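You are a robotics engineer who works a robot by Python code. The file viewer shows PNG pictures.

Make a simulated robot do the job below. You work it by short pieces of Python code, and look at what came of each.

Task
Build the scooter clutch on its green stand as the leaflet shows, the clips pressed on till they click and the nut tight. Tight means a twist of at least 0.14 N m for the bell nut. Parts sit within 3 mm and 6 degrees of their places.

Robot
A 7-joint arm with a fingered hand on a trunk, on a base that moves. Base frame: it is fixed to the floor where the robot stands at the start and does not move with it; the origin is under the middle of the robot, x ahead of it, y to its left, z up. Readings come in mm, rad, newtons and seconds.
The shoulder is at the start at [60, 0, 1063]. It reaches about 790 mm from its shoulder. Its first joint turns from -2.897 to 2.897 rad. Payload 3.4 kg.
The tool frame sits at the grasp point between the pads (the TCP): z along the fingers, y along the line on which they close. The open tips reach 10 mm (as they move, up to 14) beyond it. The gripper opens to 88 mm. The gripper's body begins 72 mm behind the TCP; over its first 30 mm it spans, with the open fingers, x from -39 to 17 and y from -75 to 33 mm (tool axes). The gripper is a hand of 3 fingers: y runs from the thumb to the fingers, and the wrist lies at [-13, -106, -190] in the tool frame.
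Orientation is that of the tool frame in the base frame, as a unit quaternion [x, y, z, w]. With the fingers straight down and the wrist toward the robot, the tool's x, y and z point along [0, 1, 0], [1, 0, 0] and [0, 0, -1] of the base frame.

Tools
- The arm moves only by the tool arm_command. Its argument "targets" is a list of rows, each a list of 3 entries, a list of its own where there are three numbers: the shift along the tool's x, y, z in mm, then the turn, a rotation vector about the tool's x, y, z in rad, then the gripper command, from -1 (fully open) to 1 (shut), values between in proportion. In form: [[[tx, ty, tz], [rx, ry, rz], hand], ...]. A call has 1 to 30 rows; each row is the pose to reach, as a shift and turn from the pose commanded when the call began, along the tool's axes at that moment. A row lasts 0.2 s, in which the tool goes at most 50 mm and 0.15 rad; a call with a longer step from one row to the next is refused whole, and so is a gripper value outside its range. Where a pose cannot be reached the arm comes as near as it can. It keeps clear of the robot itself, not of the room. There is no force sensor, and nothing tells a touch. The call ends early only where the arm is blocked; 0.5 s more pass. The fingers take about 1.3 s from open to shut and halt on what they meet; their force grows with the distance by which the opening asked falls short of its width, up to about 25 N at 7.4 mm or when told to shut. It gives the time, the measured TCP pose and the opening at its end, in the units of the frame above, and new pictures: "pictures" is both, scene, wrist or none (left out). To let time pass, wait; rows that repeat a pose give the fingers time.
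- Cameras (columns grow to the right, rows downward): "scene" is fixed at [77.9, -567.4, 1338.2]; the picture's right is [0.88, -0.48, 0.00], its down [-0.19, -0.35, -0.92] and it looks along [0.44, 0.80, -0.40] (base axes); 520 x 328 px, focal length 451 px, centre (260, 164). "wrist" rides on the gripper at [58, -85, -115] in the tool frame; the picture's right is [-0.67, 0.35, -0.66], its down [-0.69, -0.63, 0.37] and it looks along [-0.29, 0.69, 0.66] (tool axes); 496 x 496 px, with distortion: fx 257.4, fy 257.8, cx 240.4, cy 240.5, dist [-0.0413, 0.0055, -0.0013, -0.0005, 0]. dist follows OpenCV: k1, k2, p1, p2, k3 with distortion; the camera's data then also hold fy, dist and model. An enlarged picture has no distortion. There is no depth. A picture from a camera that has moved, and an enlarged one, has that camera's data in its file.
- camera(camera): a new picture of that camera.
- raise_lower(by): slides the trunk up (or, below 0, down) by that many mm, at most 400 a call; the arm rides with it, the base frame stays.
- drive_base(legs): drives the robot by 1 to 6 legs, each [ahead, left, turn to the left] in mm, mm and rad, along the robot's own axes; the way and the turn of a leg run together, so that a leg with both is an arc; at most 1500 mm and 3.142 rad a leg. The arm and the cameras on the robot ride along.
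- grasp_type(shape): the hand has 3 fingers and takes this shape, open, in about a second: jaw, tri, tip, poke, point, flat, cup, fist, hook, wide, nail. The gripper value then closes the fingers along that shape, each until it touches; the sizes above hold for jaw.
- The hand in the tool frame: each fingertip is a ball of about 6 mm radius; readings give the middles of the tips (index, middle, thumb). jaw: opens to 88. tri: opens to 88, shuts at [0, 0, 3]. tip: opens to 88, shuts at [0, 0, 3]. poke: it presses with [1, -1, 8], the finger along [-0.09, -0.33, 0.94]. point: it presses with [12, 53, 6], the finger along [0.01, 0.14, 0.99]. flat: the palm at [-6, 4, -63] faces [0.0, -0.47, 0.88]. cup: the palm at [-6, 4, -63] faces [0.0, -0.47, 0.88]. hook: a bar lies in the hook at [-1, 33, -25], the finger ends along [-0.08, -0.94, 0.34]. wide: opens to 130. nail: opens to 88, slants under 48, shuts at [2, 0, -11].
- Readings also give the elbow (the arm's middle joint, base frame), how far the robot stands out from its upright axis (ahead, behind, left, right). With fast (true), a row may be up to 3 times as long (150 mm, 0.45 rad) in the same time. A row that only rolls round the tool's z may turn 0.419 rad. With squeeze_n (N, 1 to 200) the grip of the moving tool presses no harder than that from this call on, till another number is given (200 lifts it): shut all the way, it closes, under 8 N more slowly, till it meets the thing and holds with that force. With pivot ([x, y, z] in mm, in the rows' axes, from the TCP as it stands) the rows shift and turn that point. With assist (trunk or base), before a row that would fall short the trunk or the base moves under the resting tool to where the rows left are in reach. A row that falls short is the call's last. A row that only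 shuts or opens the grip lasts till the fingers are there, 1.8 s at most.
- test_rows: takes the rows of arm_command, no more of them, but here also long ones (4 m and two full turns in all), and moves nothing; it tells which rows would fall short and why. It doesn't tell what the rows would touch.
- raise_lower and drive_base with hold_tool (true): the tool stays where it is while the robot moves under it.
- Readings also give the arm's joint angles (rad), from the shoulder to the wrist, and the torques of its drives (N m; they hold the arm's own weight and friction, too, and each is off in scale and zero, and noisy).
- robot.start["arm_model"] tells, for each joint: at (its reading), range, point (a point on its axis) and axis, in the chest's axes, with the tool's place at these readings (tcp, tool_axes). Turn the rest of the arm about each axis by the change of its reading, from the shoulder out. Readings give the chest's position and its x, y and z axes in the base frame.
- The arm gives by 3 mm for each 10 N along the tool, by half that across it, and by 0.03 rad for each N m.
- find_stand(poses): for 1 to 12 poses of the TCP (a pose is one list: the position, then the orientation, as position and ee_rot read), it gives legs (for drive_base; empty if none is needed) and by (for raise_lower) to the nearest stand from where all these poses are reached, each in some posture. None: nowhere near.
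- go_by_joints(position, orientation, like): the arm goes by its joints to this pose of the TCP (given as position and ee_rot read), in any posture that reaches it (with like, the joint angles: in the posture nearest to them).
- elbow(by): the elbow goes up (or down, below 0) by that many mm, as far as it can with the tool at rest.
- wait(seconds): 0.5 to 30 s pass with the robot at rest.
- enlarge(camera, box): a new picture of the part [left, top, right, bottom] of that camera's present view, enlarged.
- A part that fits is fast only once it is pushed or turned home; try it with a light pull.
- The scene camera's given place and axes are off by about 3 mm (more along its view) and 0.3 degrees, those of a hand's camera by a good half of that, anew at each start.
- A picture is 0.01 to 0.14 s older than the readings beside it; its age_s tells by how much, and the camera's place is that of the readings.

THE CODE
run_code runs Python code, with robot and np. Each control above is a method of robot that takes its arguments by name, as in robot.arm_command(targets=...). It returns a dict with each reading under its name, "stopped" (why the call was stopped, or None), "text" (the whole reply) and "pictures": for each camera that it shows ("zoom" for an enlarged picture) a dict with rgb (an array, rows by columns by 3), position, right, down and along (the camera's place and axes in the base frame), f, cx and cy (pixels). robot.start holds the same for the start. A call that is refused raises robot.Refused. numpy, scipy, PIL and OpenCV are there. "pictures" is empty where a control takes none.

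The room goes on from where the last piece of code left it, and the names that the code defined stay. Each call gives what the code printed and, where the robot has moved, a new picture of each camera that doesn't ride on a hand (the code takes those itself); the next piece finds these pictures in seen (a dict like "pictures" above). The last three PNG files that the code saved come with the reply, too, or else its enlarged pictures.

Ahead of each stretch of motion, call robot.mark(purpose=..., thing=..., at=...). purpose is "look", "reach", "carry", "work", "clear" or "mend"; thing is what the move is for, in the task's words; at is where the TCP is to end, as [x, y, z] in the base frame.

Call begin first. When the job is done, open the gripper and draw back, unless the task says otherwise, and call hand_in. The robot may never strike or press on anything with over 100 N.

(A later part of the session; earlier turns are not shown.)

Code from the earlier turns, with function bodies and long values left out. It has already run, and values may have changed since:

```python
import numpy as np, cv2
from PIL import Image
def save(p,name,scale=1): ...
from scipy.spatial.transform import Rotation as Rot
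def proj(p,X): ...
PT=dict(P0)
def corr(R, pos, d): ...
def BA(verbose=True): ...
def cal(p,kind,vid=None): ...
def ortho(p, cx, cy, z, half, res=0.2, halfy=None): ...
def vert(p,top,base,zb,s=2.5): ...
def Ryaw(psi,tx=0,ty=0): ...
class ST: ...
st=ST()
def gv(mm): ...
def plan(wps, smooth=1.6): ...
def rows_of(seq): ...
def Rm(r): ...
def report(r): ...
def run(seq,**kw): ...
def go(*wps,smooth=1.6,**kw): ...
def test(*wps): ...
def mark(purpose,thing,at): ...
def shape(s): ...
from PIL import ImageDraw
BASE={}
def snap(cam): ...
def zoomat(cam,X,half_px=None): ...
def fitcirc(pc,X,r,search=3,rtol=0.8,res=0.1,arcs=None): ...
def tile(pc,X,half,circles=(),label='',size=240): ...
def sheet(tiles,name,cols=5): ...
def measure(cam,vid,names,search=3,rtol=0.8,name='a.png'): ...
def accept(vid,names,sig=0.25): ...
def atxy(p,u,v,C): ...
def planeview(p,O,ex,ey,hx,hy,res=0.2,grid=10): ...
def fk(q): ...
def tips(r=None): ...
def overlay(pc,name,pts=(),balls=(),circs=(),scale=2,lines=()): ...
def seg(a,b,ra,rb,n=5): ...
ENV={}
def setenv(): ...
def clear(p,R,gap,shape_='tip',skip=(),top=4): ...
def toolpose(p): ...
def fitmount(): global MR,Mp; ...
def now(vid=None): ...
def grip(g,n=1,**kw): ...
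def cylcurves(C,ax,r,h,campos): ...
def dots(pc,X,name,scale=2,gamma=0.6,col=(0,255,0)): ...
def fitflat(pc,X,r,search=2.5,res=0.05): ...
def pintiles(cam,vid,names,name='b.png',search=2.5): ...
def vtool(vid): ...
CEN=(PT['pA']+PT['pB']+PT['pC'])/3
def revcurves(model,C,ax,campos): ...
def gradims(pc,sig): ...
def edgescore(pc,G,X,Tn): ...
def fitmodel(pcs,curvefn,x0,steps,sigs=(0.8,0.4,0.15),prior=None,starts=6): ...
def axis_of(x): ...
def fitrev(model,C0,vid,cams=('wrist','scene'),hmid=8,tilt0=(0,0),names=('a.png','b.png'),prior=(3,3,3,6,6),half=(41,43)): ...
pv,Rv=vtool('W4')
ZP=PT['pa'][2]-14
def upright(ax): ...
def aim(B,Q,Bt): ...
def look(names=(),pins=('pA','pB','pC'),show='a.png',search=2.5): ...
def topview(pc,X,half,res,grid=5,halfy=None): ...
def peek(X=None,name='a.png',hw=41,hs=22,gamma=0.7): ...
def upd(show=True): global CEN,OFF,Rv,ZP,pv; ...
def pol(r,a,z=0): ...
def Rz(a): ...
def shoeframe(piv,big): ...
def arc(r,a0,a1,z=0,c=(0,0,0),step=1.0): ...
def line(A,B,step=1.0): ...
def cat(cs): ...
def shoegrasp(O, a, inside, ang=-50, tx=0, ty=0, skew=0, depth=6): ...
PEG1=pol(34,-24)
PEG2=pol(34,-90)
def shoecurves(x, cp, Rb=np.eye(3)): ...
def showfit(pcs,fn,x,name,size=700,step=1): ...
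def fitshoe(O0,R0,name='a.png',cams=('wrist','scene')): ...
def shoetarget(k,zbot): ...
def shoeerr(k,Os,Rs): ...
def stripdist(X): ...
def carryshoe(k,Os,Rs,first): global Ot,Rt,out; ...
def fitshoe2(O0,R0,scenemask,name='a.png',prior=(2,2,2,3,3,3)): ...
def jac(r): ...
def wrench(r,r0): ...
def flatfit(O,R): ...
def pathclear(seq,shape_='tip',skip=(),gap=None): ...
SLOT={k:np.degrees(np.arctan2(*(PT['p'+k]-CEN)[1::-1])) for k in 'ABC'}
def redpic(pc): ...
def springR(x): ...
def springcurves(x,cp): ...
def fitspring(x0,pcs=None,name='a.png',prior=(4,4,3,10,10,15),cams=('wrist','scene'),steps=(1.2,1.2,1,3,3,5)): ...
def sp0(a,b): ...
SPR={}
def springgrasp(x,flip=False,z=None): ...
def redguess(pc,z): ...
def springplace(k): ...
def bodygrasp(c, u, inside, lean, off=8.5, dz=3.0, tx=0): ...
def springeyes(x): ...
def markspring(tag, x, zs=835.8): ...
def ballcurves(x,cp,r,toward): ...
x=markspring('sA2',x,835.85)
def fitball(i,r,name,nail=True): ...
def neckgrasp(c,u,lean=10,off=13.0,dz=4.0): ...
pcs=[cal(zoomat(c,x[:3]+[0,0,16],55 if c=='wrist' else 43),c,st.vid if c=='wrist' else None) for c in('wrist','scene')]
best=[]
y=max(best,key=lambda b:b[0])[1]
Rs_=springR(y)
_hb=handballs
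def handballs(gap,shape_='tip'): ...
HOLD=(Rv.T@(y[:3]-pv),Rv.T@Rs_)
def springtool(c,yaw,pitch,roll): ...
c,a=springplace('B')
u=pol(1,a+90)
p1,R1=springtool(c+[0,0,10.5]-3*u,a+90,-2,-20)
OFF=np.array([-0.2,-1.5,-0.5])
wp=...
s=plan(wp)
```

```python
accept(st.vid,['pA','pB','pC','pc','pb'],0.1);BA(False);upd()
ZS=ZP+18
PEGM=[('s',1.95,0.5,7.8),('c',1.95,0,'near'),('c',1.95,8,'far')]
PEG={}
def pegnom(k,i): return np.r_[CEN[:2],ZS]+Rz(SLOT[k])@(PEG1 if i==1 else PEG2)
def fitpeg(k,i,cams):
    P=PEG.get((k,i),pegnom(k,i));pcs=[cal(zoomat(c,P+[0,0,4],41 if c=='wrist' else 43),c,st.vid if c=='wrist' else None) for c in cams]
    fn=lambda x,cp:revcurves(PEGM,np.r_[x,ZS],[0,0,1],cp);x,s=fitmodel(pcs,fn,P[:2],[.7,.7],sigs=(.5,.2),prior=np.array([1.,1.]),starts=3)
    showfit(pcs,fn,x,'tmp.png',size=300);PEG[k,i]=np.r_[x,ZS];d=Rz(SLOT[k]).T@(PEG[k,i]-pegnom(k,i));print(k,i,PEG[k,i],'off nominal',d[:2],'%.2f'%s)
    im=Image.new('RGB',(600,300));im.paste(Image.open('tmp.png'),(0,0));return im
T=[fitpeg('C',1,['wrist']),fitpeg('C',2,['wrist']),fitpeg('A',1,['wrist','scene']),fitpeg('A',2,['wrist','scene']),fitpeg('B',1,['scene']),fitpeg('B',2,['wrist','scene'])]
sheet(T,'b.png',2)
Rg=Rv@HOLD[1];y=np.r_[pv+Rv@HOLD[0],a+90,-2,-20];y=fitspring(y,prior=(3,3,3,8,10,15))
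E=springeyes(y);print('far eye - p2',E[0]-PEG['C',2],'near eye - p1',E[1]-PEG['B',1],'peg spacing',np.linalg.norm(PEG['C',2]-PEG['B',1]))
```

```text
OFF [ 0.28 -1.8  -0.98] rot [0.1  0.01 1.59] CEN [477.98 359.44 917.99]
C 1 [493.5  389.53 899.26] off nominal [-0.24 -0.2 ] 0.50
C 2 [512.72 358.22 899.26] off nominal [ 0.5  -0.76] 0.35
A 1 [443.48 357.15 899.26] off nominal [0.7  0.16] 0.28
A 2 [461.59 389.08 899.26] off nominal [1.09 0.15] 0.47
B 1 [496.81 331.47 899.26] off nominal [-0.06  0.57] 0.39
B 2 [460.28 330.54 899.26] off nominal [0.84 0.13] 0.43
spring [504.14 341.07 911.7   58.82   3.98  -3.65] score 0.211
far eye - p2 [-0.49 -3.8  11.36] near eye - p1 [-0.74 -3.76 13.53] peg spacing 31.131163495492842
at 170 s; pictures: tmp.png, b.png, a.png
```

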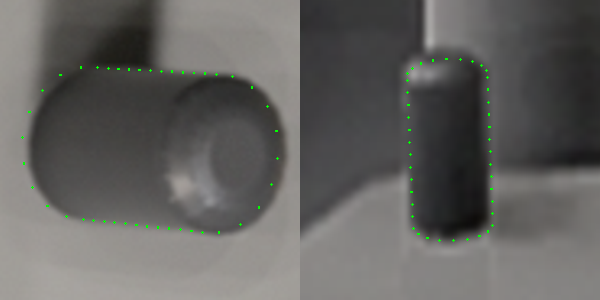

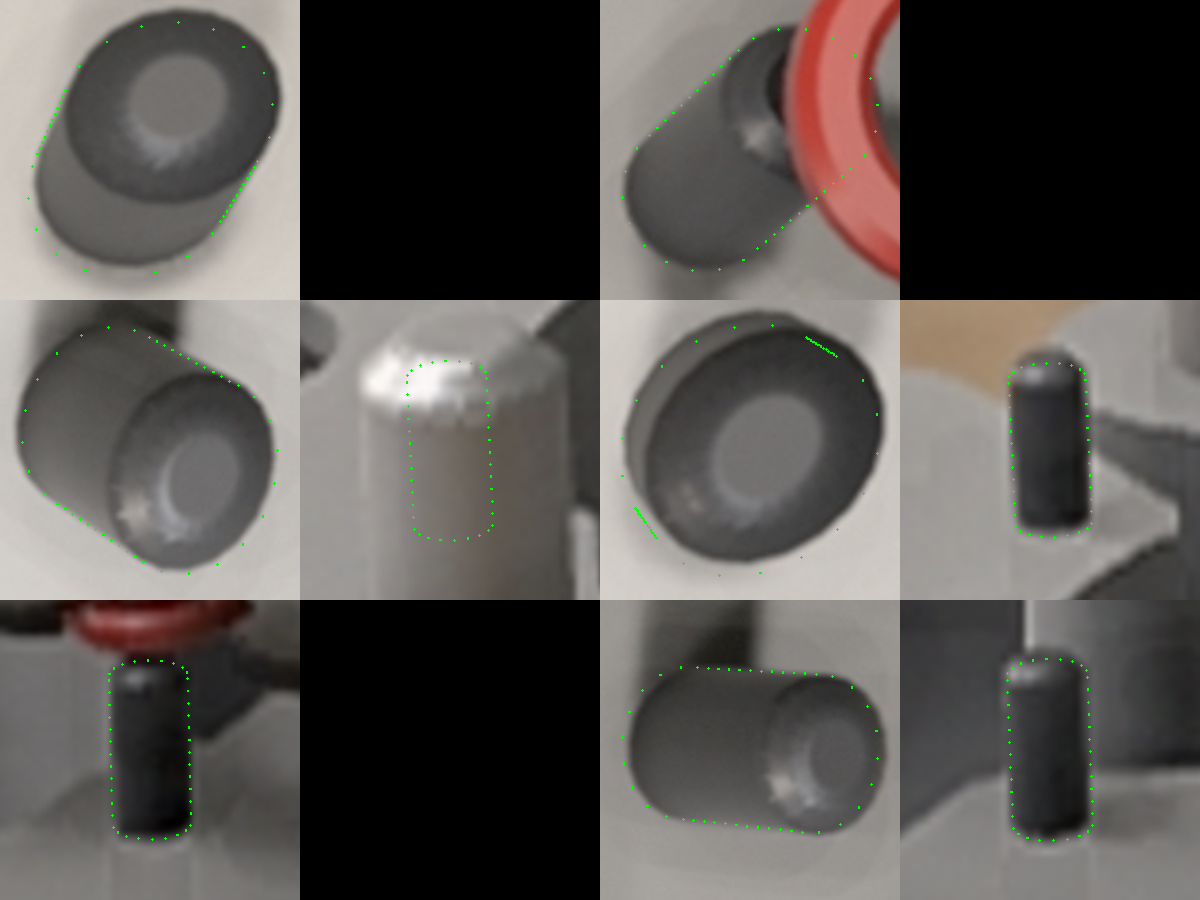

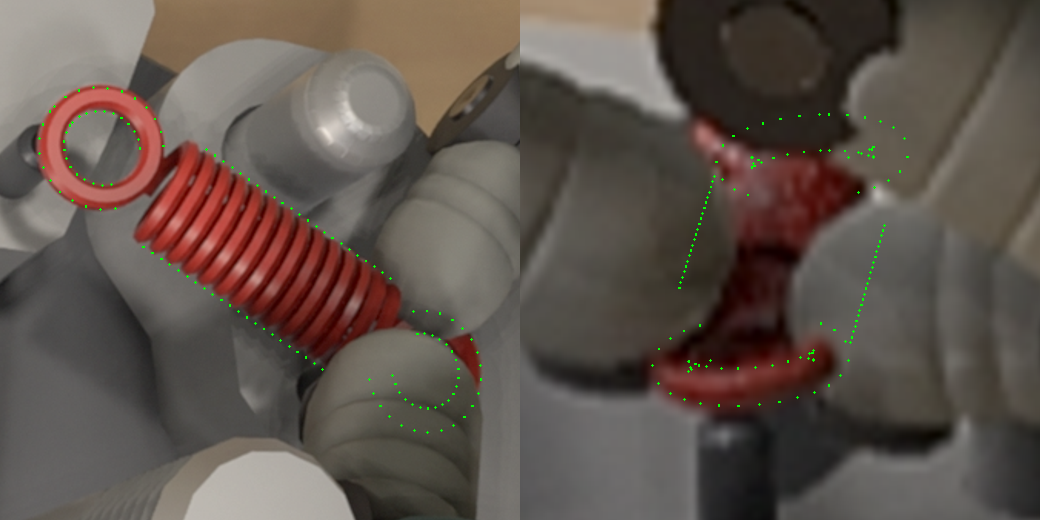

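```python
print(y); print(OFF, pv); print(PEG)
peek(np.array(y[:3]),'a.png',hw=60,hs=30)
y2=fitspring(y,name='b.png')
print(springeyes(y2))
```

```text
[504.14 341.07 911.7   58.82   3.98  -3.65]
[ 0.28 -1.8  -0.98] [497.71 327.99 905.43]
{('C', 1): array([493.5 , 389.53, 899.26]), ('C', 2): array([512.72, 358.22, 899.26]), ('A', 1): array([443.48, 357.15, 899.26]), ('A', 2): array([461.59, 389.08, 899.26]), ('B', 1): array([496.81, 331.47, 899.26]), ('B', 2): array([460.28, 330.54, 899.26])}
spring [504.94 340.37 909.71  57.85   7.13  -7.97] score 0.242
(array([513.2 , 353.51, 907.77]), array([496.68, 327.22, 911.66]))
at 170 s; pictures: a.png, b.png
```

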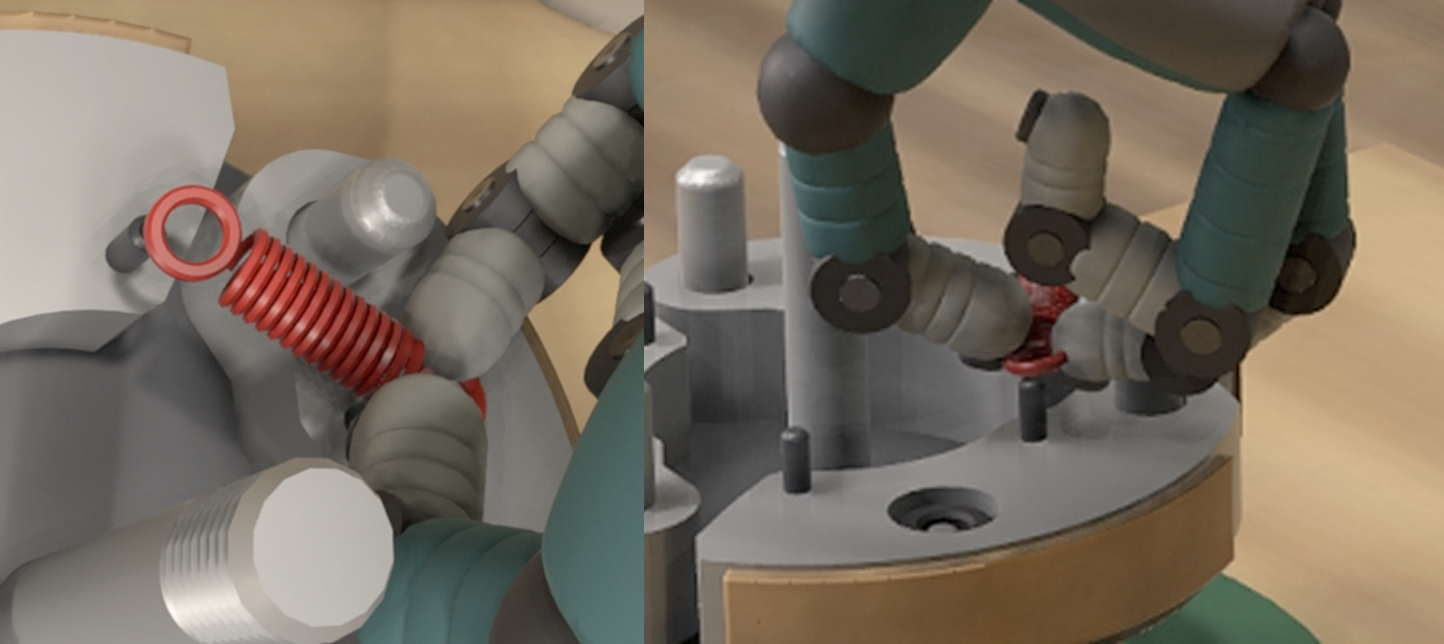

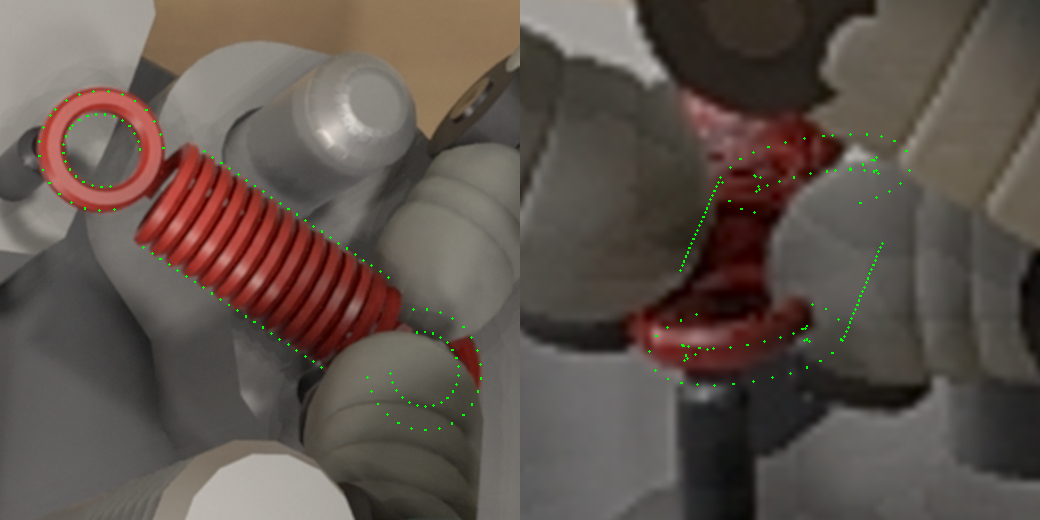

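```python
ps=cal(zoomat('scene',np.array(y[:3]),14),'scene'); pw=cal(zoomat('wrist',np.array(y[:3]),45),'wrist',st.vid)
print(ps['rgb'].shape,pw['rgb'].shape)
def ov(pc,Xs,name,gamma=0.7,scale=1):
    im=Image.fromarray((255*(pc['rgb']/255.)**gamma).astype(np.uint8)).resize((int(pc['rgb'].shape[1]*scale),int(pc['rgb'].shape[0]*scale)),Image.BICUBIC);d=ImageDraw.Draw(im)
    for X,c in Xs:
        for P in np.atleast_2d(X):
            u,v=proj(pc,P);u*=scale;v*=scale;d.ellipse([u-1.2,v-1.2,u+1.2,v+1.2],fill=c)
    if name: im.save(name)
    return im
def pegc(k,cp): return revcurves(PEGM,PEG[k],[0,0,1],cp)[0]
for pc,n,sc in((ps,'a.png',2),(pw,'b.png',2)):
    cp=np.array(pc['position'])
    ov(pc,[(springcurves(np.array(y),cp)[0][::2],(0,255,0)),(pegc(('B',1),cp),(255,255,0)),(pegc(('C',2),cp),(255,255,0))],n,scale=sc)
```

```text
(328, 520, 3) (496, 496, 3)
at 170 s; pictures: a.png, b.png
```

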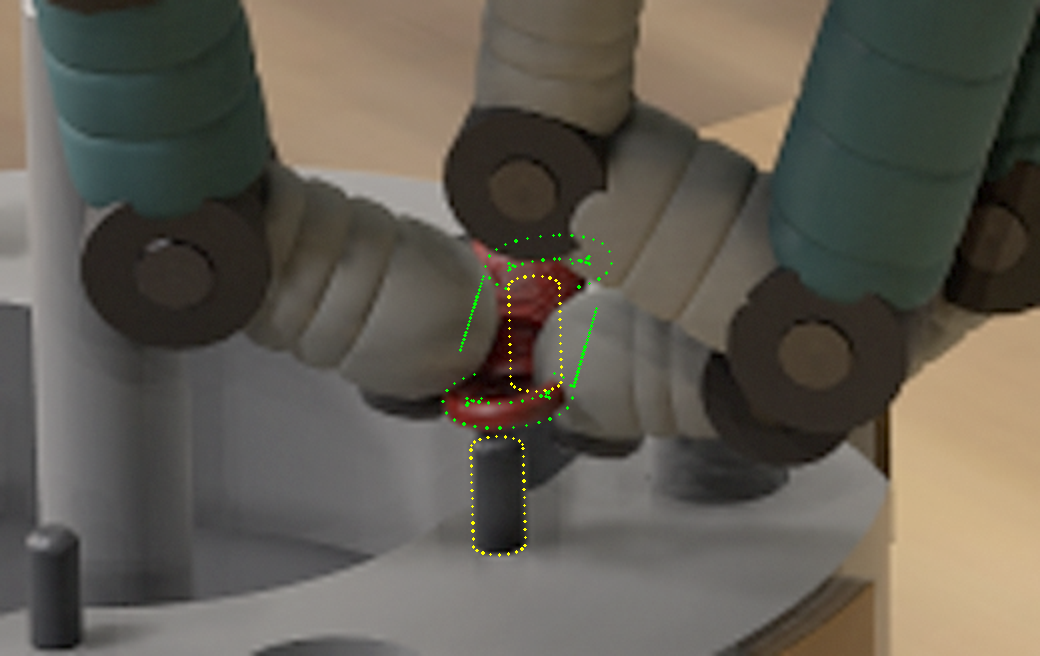

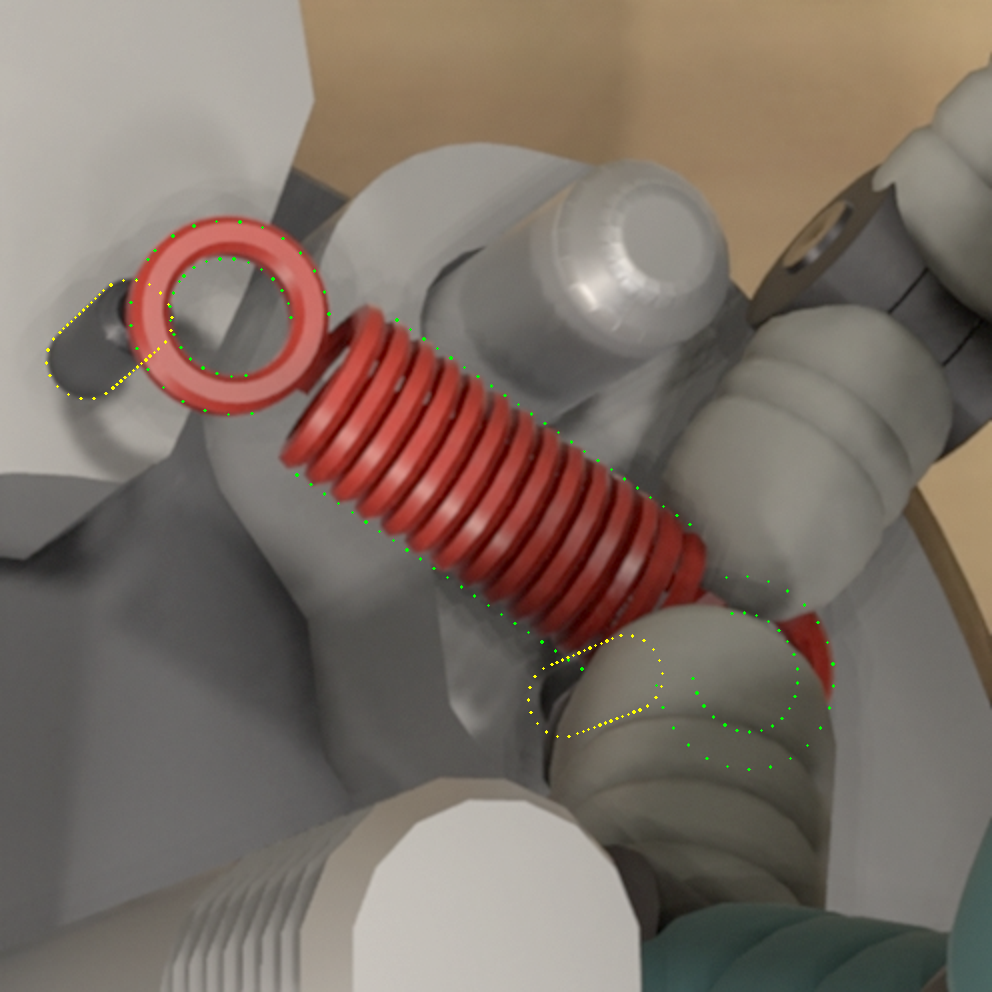

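```python
p1=st.p+[0.45,3.5,-0.5]; p2=p1+[0,0,-5.5]
print(clear(p2+OFF,st.R,2,'nail',top=6))
mark('carry','red spring',p2)
r=go(dict(p=p1,v=3),dict(p=p2,v=2.5),smooth=1.0,squeeze_n=5)
print(r['fingertips'])
peek(np.array(y[:3])+[0.5,3.5,-6],'a.png',hw=55,hs=18)
```

```text
[(-0.1, 'index', 'pB'), (-0.1, 'thumb', 'shaft'), (13.0, 'thumb', 'pB'), (13.8, 'middle', 'pB'), (19.5, 'thumb', 'pa'), (20.0, 'index', 'plate')]
t 171.2 pos [498.2, 331.1, 899.6] err [ 0.32 -2.19 -0.81] rot err mrad [-2.24  2.33  3.47] gap 1.2 stopped None
  tips [[4.0, 4.2, -10.3], [-7.6, -1.6, -47.9], [2.6, -9.7, -12.2]] q [-1.34, 1.025, -0.986, 1.307, 0.457, 0.901, 1.15] tq [-0.17, -11.63, -4.18, -3.17, -0.16, -0.32, 0.06]
[[4.0, 4.2, -10.3], [-7.6, -1.6, -47.9], [2.6, -9.7, -12.2]]
at 171 s; pictures: scene, a.png
```

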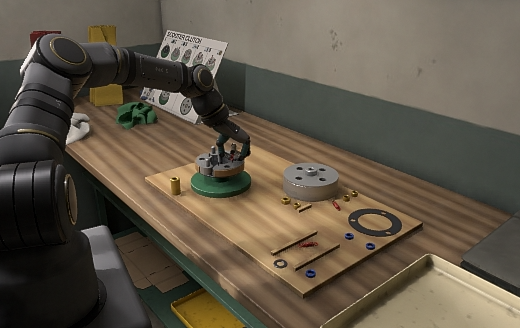

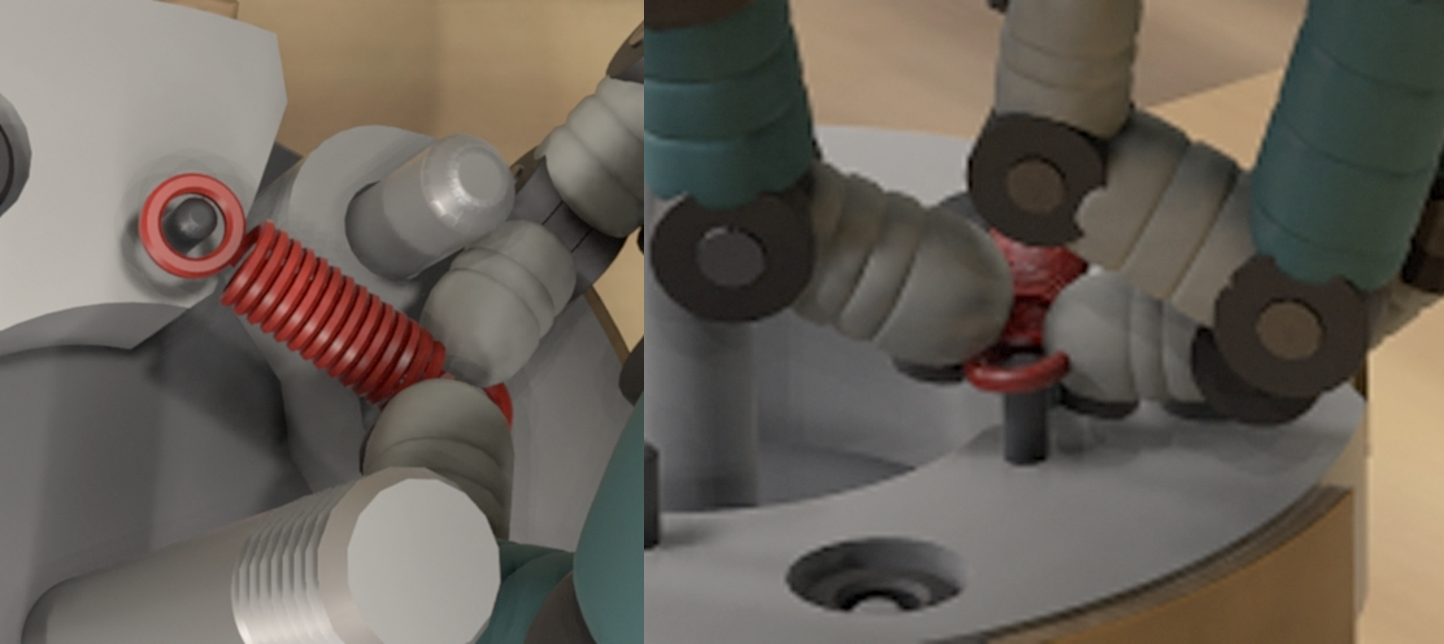

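```python
u=pol(1,60,0); n=pol(1,-30,0)
for gap in (2,6,9,12):
    for du,dn in((0,0),(-1,0),(-2,0),(-2,1)):
        print(gap,du,dn,clear(st.p+OFF+du*u+dn*n+[0,0,-1],st.R,gap,'nail',top=2))
print(gv(11),gv(12))
```

```text
2 0 0 [(-0.1, 'index', 'pB'), (-0.1, 'thumb', 'shaft')]
2 -1 0 [(0.7, 'thumb', 'shaft'), (0.9, 'index', 'pB')]
2 -2 0 [(1.5, 'thumb', 'shaft'), (1.9, 'index', 'pB')]
2 -2 1 [(2.0, 'index', 'pB'), (2.1, 'thumb', 'shaft')]
6 0 0 [(-1.3, 'thumb', 'shaft'), (0.2, 'index', 'pB')]
6 -1 0 [(-0.5, 'thumb', 'shaft'), (1.2, 'index', 'pB')]
6 -2 0 [(0.4, 'thumb', 'shaft'), (2.2, 'index', 'pB')]
6 -2 1 [(0.9, 'thumb', 'shaft'), (2.1, 'index', 'pB')]
9 0 0 [(-2.1, 'thumb', 'shaft'), (0.2, 'index', 'pB')]
9 -1 0 [(-1.2, 'thumb', 'shaft'), (1.2, 'index', 'pB')]
9 -2 0 [(-0.2, 'thumb', 'shaft'), (2.2, 'index', 'pB')]
9 -2 1 [(0.1, 'thumb', 'shaft'), (2.2, 'index', 'pB')]
12 0 0 [(-2.7, 'thumb', 'shaft'), (0.4, 'index', 'pB')]
12 -1 0 [(-1.7, 'thumb', 'shaft'), (1.4, 'index', 'pB')]
12 -2 0 [(-0.8, 'thumb', 'shaft'), (2.4, 'index', 'pB')]
12 -2 1 [(-0.5, 'thumb', 'shaft'), (2.5, 'index', 'pB')]
0.75 0.7272727272727273
at 171 s; pictures: none, as the robot has not moved
```

```python
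p1=st.p+0.5*n+[0,0,-1.2]; p2=p1-1.2*u+0.3*n
mark('clear','red spring',p2)
r=run([(p1,st.R,1),(p1,st.R,1),(p1-0.4*u,st.R,0.86),(p2,st.R,gv(11)),(p2,st.R,gv(11))],squeeze_n=5)
peek(np.array(y[:3])+[0.5,3.5,-6],'a.png',hw=55,hs=18)
```

```text
t 173.3 pos [498.2, 329.8, 898.1] err [ 0.23 -2.05 -1.11] rot err mrad [-2.24  2.33  3.47] gap 11.7 stopped None
  tips [[2.6, 11.5, -10.1], [-6.4, -3.1, -40.5], [1.6, -12.7, -12.0]] q [-1.34, 1.025, -0.984, 1.314, 0.459, 0.892, 1.148] tq [0.11, -11.56, -4.15, -3.59, -0.18, -0.25, 0.06]
at 173 s; pictures: scene, a.png
```

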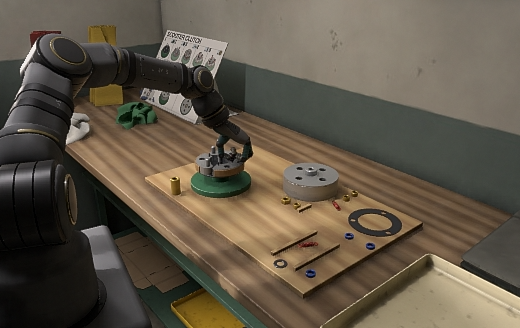

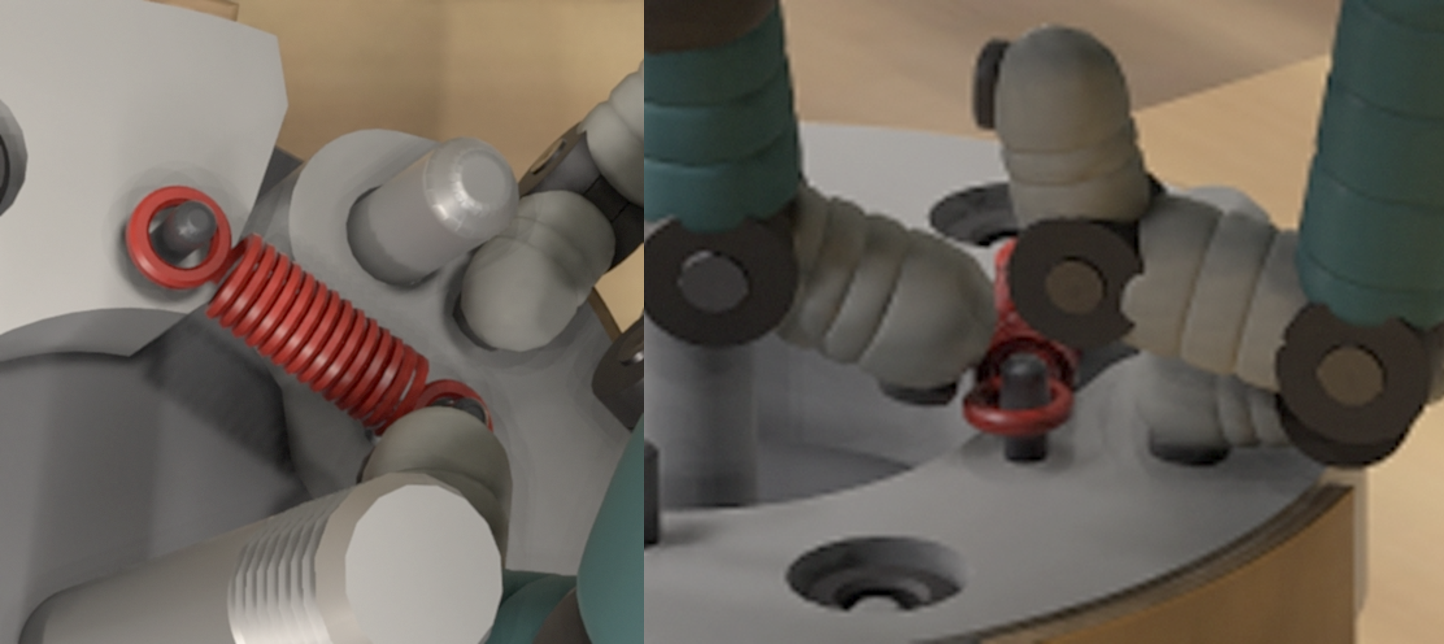

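```python
print(SPR)
def poseq(p,R): return [list(map(float,p)),list(map(float,Rot.from_matrix(R).as_quat()))]
cA=(PEG['B',2]+PEG['A',1])/2+[0,0,7]; dA=PEG['B',2]-PEG['A',1]; aA=np.degrees(np.arctan2(dA[1],dA[0])); print(cA,aA,np.linalg.norm(dA))
for lean in (10,15,20,25):
    for off in(13,14.5):
        p,R=neckgrasp(cA,aA,lean,off,3)
        print('I',lean,off,np.round(p,1),np.degrees(np.arctan2(R[1,1],R[0,1])).round(),clear(p,R,2,'nail',top=3),clear(p,R,11,'nail',top=3))
p,R=neckgrasp(cA,aA+180,10,13,3)
print('II',np.round(p,1),np.degrees(np.arctan2(R[1,1],R[0,1])).round(),clear(p,R,2,'nail',top=3))
q=poseq(p,R)
print(robot.find_stand(poses=[q[0]+q[1]])['text'])
```

```text
{'B': array([658.96, 129.52, 836.13,  75.21,  -0.49,  -1.72]), 'C': array([515.4 ,  32.03, 836.11, -16.9 ,   0.26,   0.03]), 'A': array([340.57, 444.99, 836.07,  96.29,   0.19,   0.03])}
[451.88 343.84 906.26] -57.72805719937261 31.473097982857766
I 10 13 [459.7 333.4 897.7] 32.0 [(-1.1, 'index', 'shaft'), (5.1, 'thumb', 'pA'), (8.4, 'palm', 'shaft')] [(-1.3, 'index', 'shaft'), (5.2, 'thumb', 'pA'), (8.4, 'palm', 'shaft')]
I 10 14.5 [460.5 332.1 897.7] 32.0 [(0.4, 'index', 'shaft'), (6.6, 'thumb', 'pA'), (9.3, 'palm', 'shaft')] [(0.2, 'index', 'shaft'), (6.7, 'thumb', 'pA'), (9.3, 'palm', 'shaft')]
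I 15 13 [459.1 334.2 897.7] 32.0 [(-0.2, 'index', 'shaft'), (5.1, 'thumb', 'pA'), (11.4, 'palm', 'shaft')] [(-0.9, 'index', 'shaft'), (5.2, 'thumb', 'pA'), (11.4, 'palm', 'shaft')]
I 15 14.5 [459.9 333.  897.7] 32.0 [(1.3, 'index', 'shaft'), (6.6, 'thumb', 'pA'), (12.6, 'palm', 'shaft')] [(0.6, 'index', 'shaft'), (6.7, 'thumb', 'pA'), (12.6, 'palm', 'shaft')]
I 20 13 [458.6 335.1 897.9] 32.0 [(0.7, 'index', 'shaft'), (5.2, 'thumb', 'pA'), (13.3, 'middle', 'pa')] [(-0.4, 'index', 'shaft'), (5.3, 'thumb', 'pA'), (13.3, 'middle', 'pa')]
I 20 14.5 [459.4 333.8 897.9] 32.0 [(2.1, 'index', 'shaft'), (6.7, 'thumb', 'pA'), (13.1, 'middle', 'pa')] [(1.1, 'index', 'shaft'), (6.8, 'thumb', 'pA'), (13.1, 'middle', 'pa')]
I 25 13 [458.1 335.9 898.1] 32.0 [(1.5, 'index', 'shaft'), (5.3, 'thumb', 'pA'), (11.8, 'middle', 'pa')] [(0.0, 'index', 'shaft'), (5.3, 'thumb', 'pA'), (11.8, 'middle', 'pa')]
I 25 14.5 [458.9 334.7 898.1] 32.0 [(2.8, 'index', 'shaft'), (6.8, 'thumb', 'pA'), (11.6, 'middle', 'pa')] [(1.4, 'index', 'shaft'), (6.8, 'thumb', 'pA'), (11.6, 'middle', 'pa')]
II [444.1 354.3 897.7] -148.0 [(-2.7, 'index', 'pA'), (-0.0, 'thumb', 'shaft'), (12.0, 'middle', 'pA')]
legs: [[75.0, 225.0, 0.0], [0.0, 0.0, 0.262]]
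by: 0.0
at 173 s; pictures: scene
```

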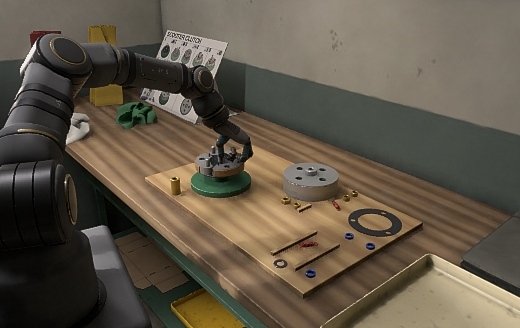

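```python
for p,R,g,r in st.log[-12:]:
    psi=np.degrees(np.arctan2(R[1,1],R[0,1]))
    print(r['clock'],np.round(p,1),r['position'],'psi %.1f yz %.1f xz %.1f'%(psi,np.degrees(np.arcsin(R[2,1])),np.degrees(np.arcsin(R[2,0]))),'g %.2f'%g,r['finger_gap'],r['fingertips'])
print(ENV); print({k:np.round(v,1).tolist() for k,v in PT.items()})
```

```text
139.2 [354.9 440.2 827.7] [356.0, 438.8, 827.9] psi 93.1 yz 0.0 xz 0.0 g 1.00 33.2 [[1.2, 22.3, -10.7], [-8.3, -2.7, -44.7], [0.4, -22.5, -11.7]]
144.0 [340.4 460.9 881.4] [340.2, 459.4, 880.9] psi 10.0 yz 0.0 xz -22.0 g 0.36 27.0 [[0.7, 20.3, -9.6], [-8.2, -3.2, -40.6], [1.3, -20.2, -10.7]]
155.5 [340.7 455.1 842.7] [340.9, 454.1, 842.6] psi 5.6 yz 0.0 xz -22.0 g 0.57 20.4 [[0.4, 14.8, 2.8], [-6.8, -3.2, -40.0], [0.6, -16.2, 1.9]]
156.9 [340.7 455.1 842.7] [340.8, 453.7, 843.2] psi 5.6 yz 0.0 xz -22.0 g 1.00 2.6 [[1.7, 8.8, 4.4], [-7.4, -2.9, -43.0], [0.3, -9.2, 3.0]]
158.5 [341.7 455.1 862.7] [340.6, 454.4, 862.1] psi 5.6 yz 0.0 xz -22.0 g 1.00 0.2 [[0.5, 5.7, 4.0], [-6.5, -3.7, -42.1], [0.2, -5.0, 3.2]]
162.3 [342.5 434.2 838.4] [341.1, 432.6, 837.9] psi 6.3 yz 0.0 xz 10.0 g 0.52 23.2 [[2.3, 15.6, -11.5], [-7.7, -3.6, -40.2], [2.1, -20.2, -12.1]]
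163.6 [343.6 433.8 828.6] [343.8, 433.2, 827.2] psi 5.9 yz 0.0 xz 10.0 g 0.52 21.6 [[1.6, 15.4, -9.5], [-7.7, -3.6, -40.2], [2.1, -17.3, -12.1]]
165.0 [343.6 433.8 828.6] [343.7, 433.0, 827.4] psi 5.9 yz 0.0 xz 10.0 g 1.00 4.2 [[2.8, 4.8, -10.9], [-7.0, -2.7, -42.5], [2.2, -11.7, -12.0]]
166.2 [343.6 433.8 844.6] [342.5, 433.2, 843.6] psi 5.9 yz 0.0 xz 10.0 g 1.00 2.9 [[2.8, 4.8, -10.9], [-7.6, -1.6, -47.9], [2.2, -11.7, -12.0]]
169.9 [497.4 329.8 906.4] [497.4, 329.4, 905.6] psi -33.6 yz -9.7 xz 6.9 g 1.00 1.2 [[4.0, 4.2, -10.3], [-7.6, -1.6, -47.9], [2.6, -9.7, -12.2]]
171.2 [497.9 333.3 900.4] [498.2, 331.1, 899.6] psi -33.6 yz -9.7 xz 6.9 g 1.00 1.2 [[4.0, 4.2, -10.3], [-7.6, -1.6, -47.9], [2.6, -9.7, -12.2]]
173.3 [498.  331.9 899.2] [498.2, 329.8, 898.1] psi -33.6 yz -9.7 xz 6.9 g 0.75 11.7 [[2.6, 11.5, -10.1], [-6.4, -3.1, -40.5], [1.6, -12.7, -12.0]]
{'pA': (array([437.04, 338.54]), 5, np.float64(917.9952355855393)), 'pB': (array([516.7 , 334.41]), 5, np.float64(917.9444521569901)), 'pC': (array([480.19, 405.35]), 5, np.float64(918.0340116561389)), 'pa': (array([475.06, 314.46]), 7, np.float64(897.2552291799651)), 'pb': (array([518.36, 379.28]), 7, np.float64(897.2552291799651)), 'pc': (array([440.61, 384.5 ]), 7, np.float64(897.2552291799651)), 'shaft': (array([477.98, 359.44]), 6, np.float64(953.2552291799651)), 'plate': (array([477.98, 359.44]), 57, np.float64(881.2552291799651)), 'green': (array([477.98, 359.44]), 75, 846.5), 'bell': (array([657.52, 235.11]), 66, 875.5), 'hub': (array([657.52, 235.11]), 14.5, 888.5), 'sleeve': (array([362.75, 367.29]), 11.5, 873)}
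{'bellhub': [659.5, 233.9, 884.8], 'bellh1': [652.9, 272.6, 872.5], 'bellh2': [698.2, 240.6, 872.5], 'bellh3': [620.9, 227.3, 872.5], 'bellh4': [666.2, 195.3, 872.5], 'nut': [571.2, 203.6, 840.8], 'sp1': [579.4, 170.0, 840.9], 'sp2': [700.8, 146.2, 840.9], 'sp3': [732.3, 154.7, 840.9], 'damp3': [695.2, 116.2, 846.8], 'ringh1': [655.7, 66.6, 833.1], 'ringh2': [734.9, 57.9, 833.1], 'ringh3': [687.7, -6.3, 833.1], 'sprB1': [663.0, 145.5, 836.1], 'sprB2': [654.7, 114.4, 836.6], 'shB_piv': [581.1, 125.6, 849.3], 'shB_big': [587.3, 79.8, 849.3], 'shB_p1': [577.9, 105.4, 857.8], 'shB_p2': [567.0, 70.5, 857.8], 'shA_piv': [452.6, 61.5, 849.3], 'shA_big': [484.5, 94.9, 849.3], 'shA_p1': [469.9, 71.9, 857.8], 'shA_p2': [503.9, 85.5, 857.8], 'shC_piv': [581.3, -17.0, 849.3], 'shC_big': [538.9, -35.4, 849.3], 'shC_p1': [560.8, -19.6, 857.8], 'shC_p2': [524.4, -18.8, 857.8], 'sprC1': [500.3, 36.6, 836.4], 'sprC2': [531.1, 27.6, 835.9], 'washer': [439.4, 9.5, 832.8], 'clip1': [470.0, -42.8, 836.6], 'clip2': [607.0, 19.3, 836.6], 'clip3': [621.0, -28.1, 836.6], 'damp1': [380.1, 317.1, 846.8], 'damp2': [554.7, 275.1, 846.8], 'pA': [437.0, 338.5, 918.0], 'pB': [516.7, 334.4, 917.9], 'pC': [480.2, 405.4, 918.0], 'pa': [475.1, 314.5, 896.3], 'pb': [518.4, 379.3, 896.4], 'pc': [440.6, 384.5, 896.3], 'shaft': [575.2, 584.8, 860.0], 'sleeve': [363.3, 367.4, 870.3], 's1a': [438.4, 43.8, 839.2], 's1b': [439.6, 36.9, 840.1], 's1c': [557.8, 60.2, 839.2], 's1d': [556.9, 66.9, 839.2], 's2a': [449.8, -15.1, 838.9], 's2b': [451.8, -21.5, 839.1], 's2c': [569.5, 1.3, 838.9], 's2d': [568.1, 8.0, 839.3], 'sA1': [339.0, 461.2, 835.9], 'sA2': [342.1, 430.1, 835.9], 'sA21': [339.1, 461.0, 835.9], 'sA22': [342.3, 430.0, 835.9]}
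at 173 s; pictures: none, as the robot has not moved
```

```python
def neckgrasp2(c,u,lean=15,off=13.0,dz=4.0,tx=-3.5):
    R=Ryaw(u+90,tx,lean);return np.array(c)+pol(off,u,dz)-R@np.array([2.0,-1,-11.4]),R
xB=SPR['B']; pg,Rg=neckgrasp2([xB[0],xB[1],835.9],xB[3]+180,15,13.3,4)
print(pg, neckgrasp(np.r_[SPR['A'][:2],835.9],SPR['A'][3]+180)[0])
ph=pg+[0,0,13]-np.array([0,-1.3,0])
w1=st.p-1.5*u+0.5*n+[0,0,10]; w2=st.p-5*u+4*n+[0,0,30]
seq=plan([dict(p=w1,v=8),dict(p=w2,v=20),dict(p=ph+[-25,20,65],R=Rg,g=gv(21),v=45),dict(p=ph+[0,0,18],v=35),dict(p=ph,v=14)])
print(len(seq),pathclear(seq[1:],'nail'))
print(robot.test_rows(targets=rows_of(seq))['text'])
```

```text
[657.47 117.2  828.45] [342.99 432.18 828.33]
12 [(0.9, 'thumb', 'shaft', 0), (9.8, 'thumb', 'shaft', 1), (29.3, 'thumb', 'pB', 2)]
every row is in reach
fingertips at the last pose, as now bent (base frame): [[669.0, 115.0, 852.0], [648.0, 102.0, 878.0], [645.0, 120.0, 852.0]]
at 173 s; pictures: scene
```

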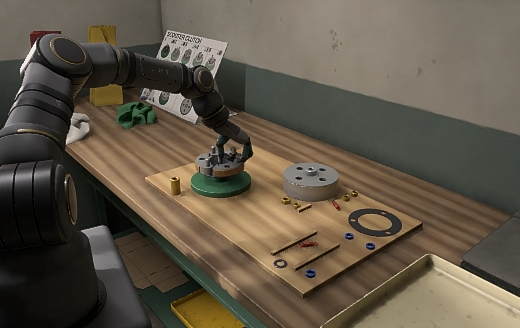

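```python
mark('reach','red spring',ph)
r=run(seq)
look(['sp2','sp3','ringh1','ringh2','bellh4','sp1'],pins=(),show='a.png')
peek(xB[:3],'b.png',hw=70,hs=30)
```

```text
t 176.1 pos [656.5, 117.0, 842.0] err [-0.97 -1.5   0.55] rot err mrad [2.67 4.48 1.21] gap 20.7 stopped None
  tips [[2.4, 15.6, -11.2], [-7.1, -3.6, -39.5], [2.2, -17.2, -11.6]] q [-0.384, 0.916, -0.286, 1.414, 0.555, 0.113, 0.113] tq [0.52, -12.65, -0.95, -4.71, 0.04, -0.53, 0.04]
W38 {'sp2': [-0.8, -0.7], 'sp3': [-0.9, -0.8], 'ringh1': [2.5, 2.0], 'ringh2': [1.5, -0.2], 'bellh4': [-0.8, -1.0], 'sp1': [-0.0, -1.1]}
at 176 s; pictures: scene, a.png, b.png
```

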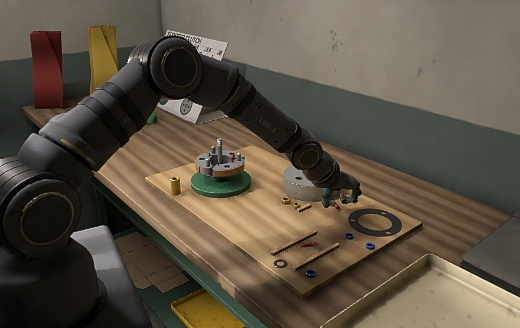

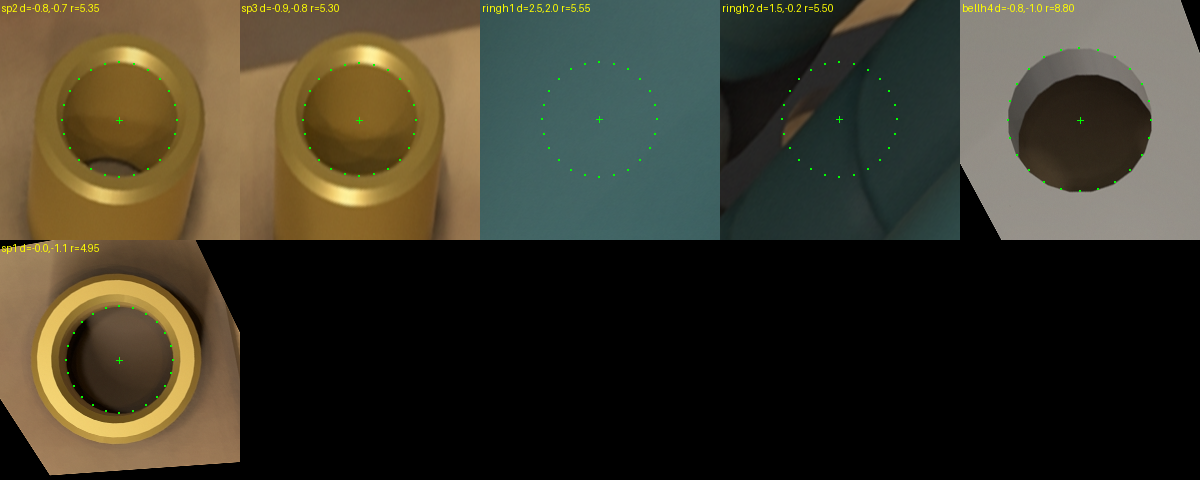

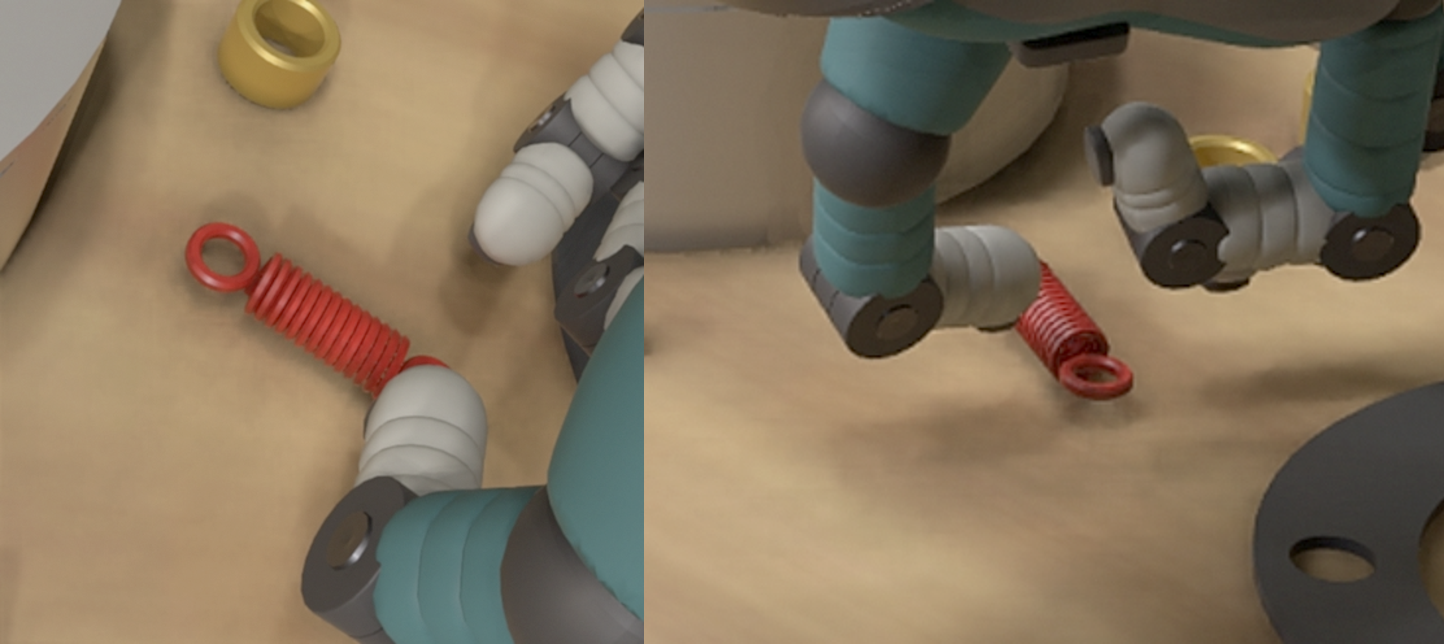

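```python
accept(st.vid,['sp2','sp3','bellh4','sp1'],0.3);BA(False);upd()
xB2=fitspring(xB,prior=(2,2,0.3,5,1,3),name='a.png')
ps=cal(zoomat('scene',np.r_[CEN[:2],900],40),'scene');dots(ps,[],'b.png',scale=2,gamma=0.75)
print(pv, Rv)
```

```text
OFF [ 0.62 -1.58 -0.03] rot [3.16 1.51 0.2 ] CEN [477.98 359.44 917.95]
spring [658.97 129.56 835.83  75.57  -0.86   0.11] score 0.281
[658.09 116.92 841.43] [[ 0.24  0.96  0.12]
 [ 0.94 -0.26  0.24]
 [ 0.26  0.06 -0.96]]
at 176 s; pictures: a.png, b.png
```

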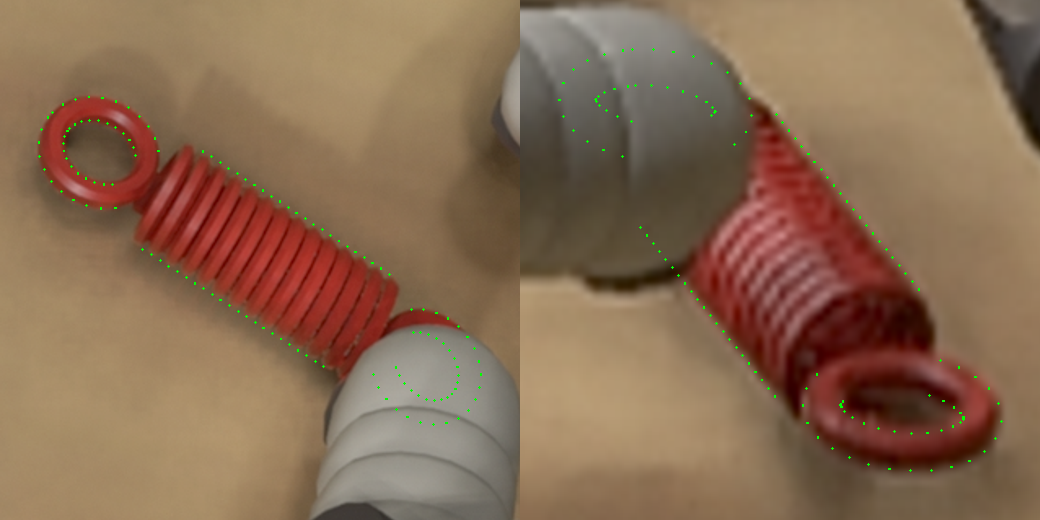

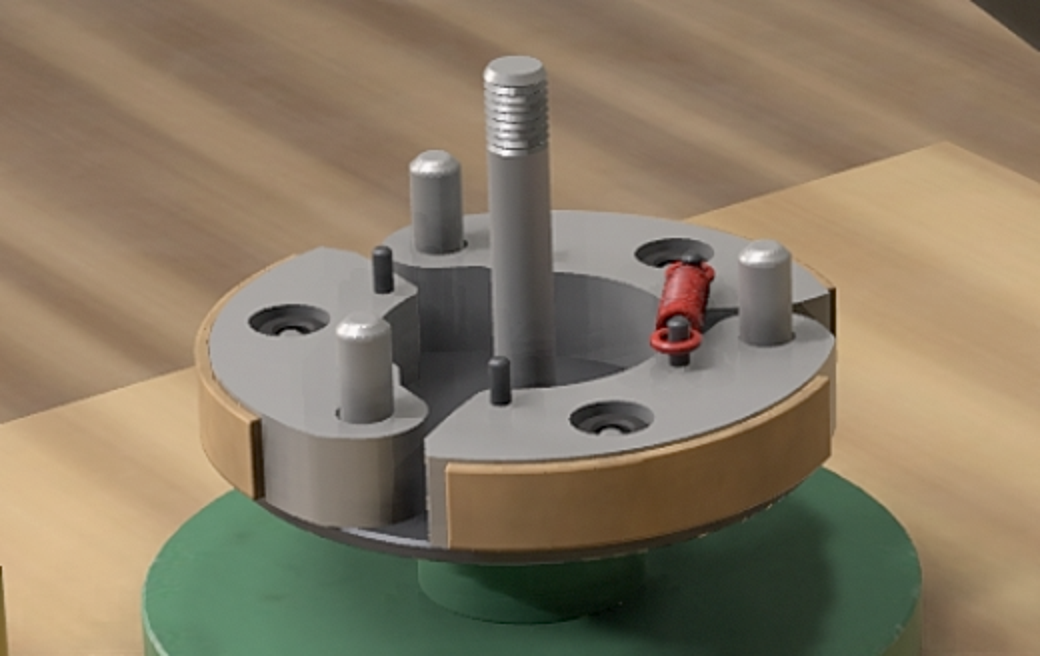

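```python
def neckgrasp2(c,u,lean=15,off=13.0,dz=4.0,tx=-2.5):
    R=Ryaw(u+90,tx,lean);return np.array(c)+pol(off,u,dz)-R@np.array([2.3,-2.2,-11.4]),R
pg,Rg=neckgrasp2([xB2[0],xB2[1],835.9],xB2[3]+180,15,13.2,3.1)
pc=pg-OFF; print(pg,pc)
mark('reach','red spring',pg)
r=go(dict(p=pc+[0,0,5],R=Rg,v=8),dict(p=pc,v=4),smooth=1.0)
r=grip(1,squeeze_n=5)
peek(xB2[:3],'a.png',hw=55,hs=18)
```

```text
[658.47 116.79 827.5 ] [657.86 118.37 827.53]
t 177.2 pos [658.3, 117.1, 828.5] err [ 0.44 -1.27  0.97] rot err mrad [ 0.11  1.69 -5.51] gap 20.8 stopped None
  tips [[2.4, 15.6, -11.2], [-7.1, -3.6, -39.5], [2.2, -17.2, -11.6]] q [-0.365, 0.955, -0.267, 1.384, 0.552, 0.119, 0.106] tq [0.5, -12.9, -0.85, -3.85, -0.05, -0.32, -0.02]
t 178.6 pos [658.0, 116.9, 828.0] err [ 0.14 -1.47  0.47] rot err mrad [-1.34  3.13 -3.81] gap 5.6 stopped None
  tips [[2.6, 6.0, -10.3], [-6.9, -2.8, -41.9], [1.8, -11.4, -12.5]] q [-0.363, 0.955, -0.267, 1.384, 0.552, 0.117, 0.105] tq [0.18, -12.91, -1.06, -4.28, 0.04, -0.46, 0.03]
at 179 s; pictures: scene, a.png
```

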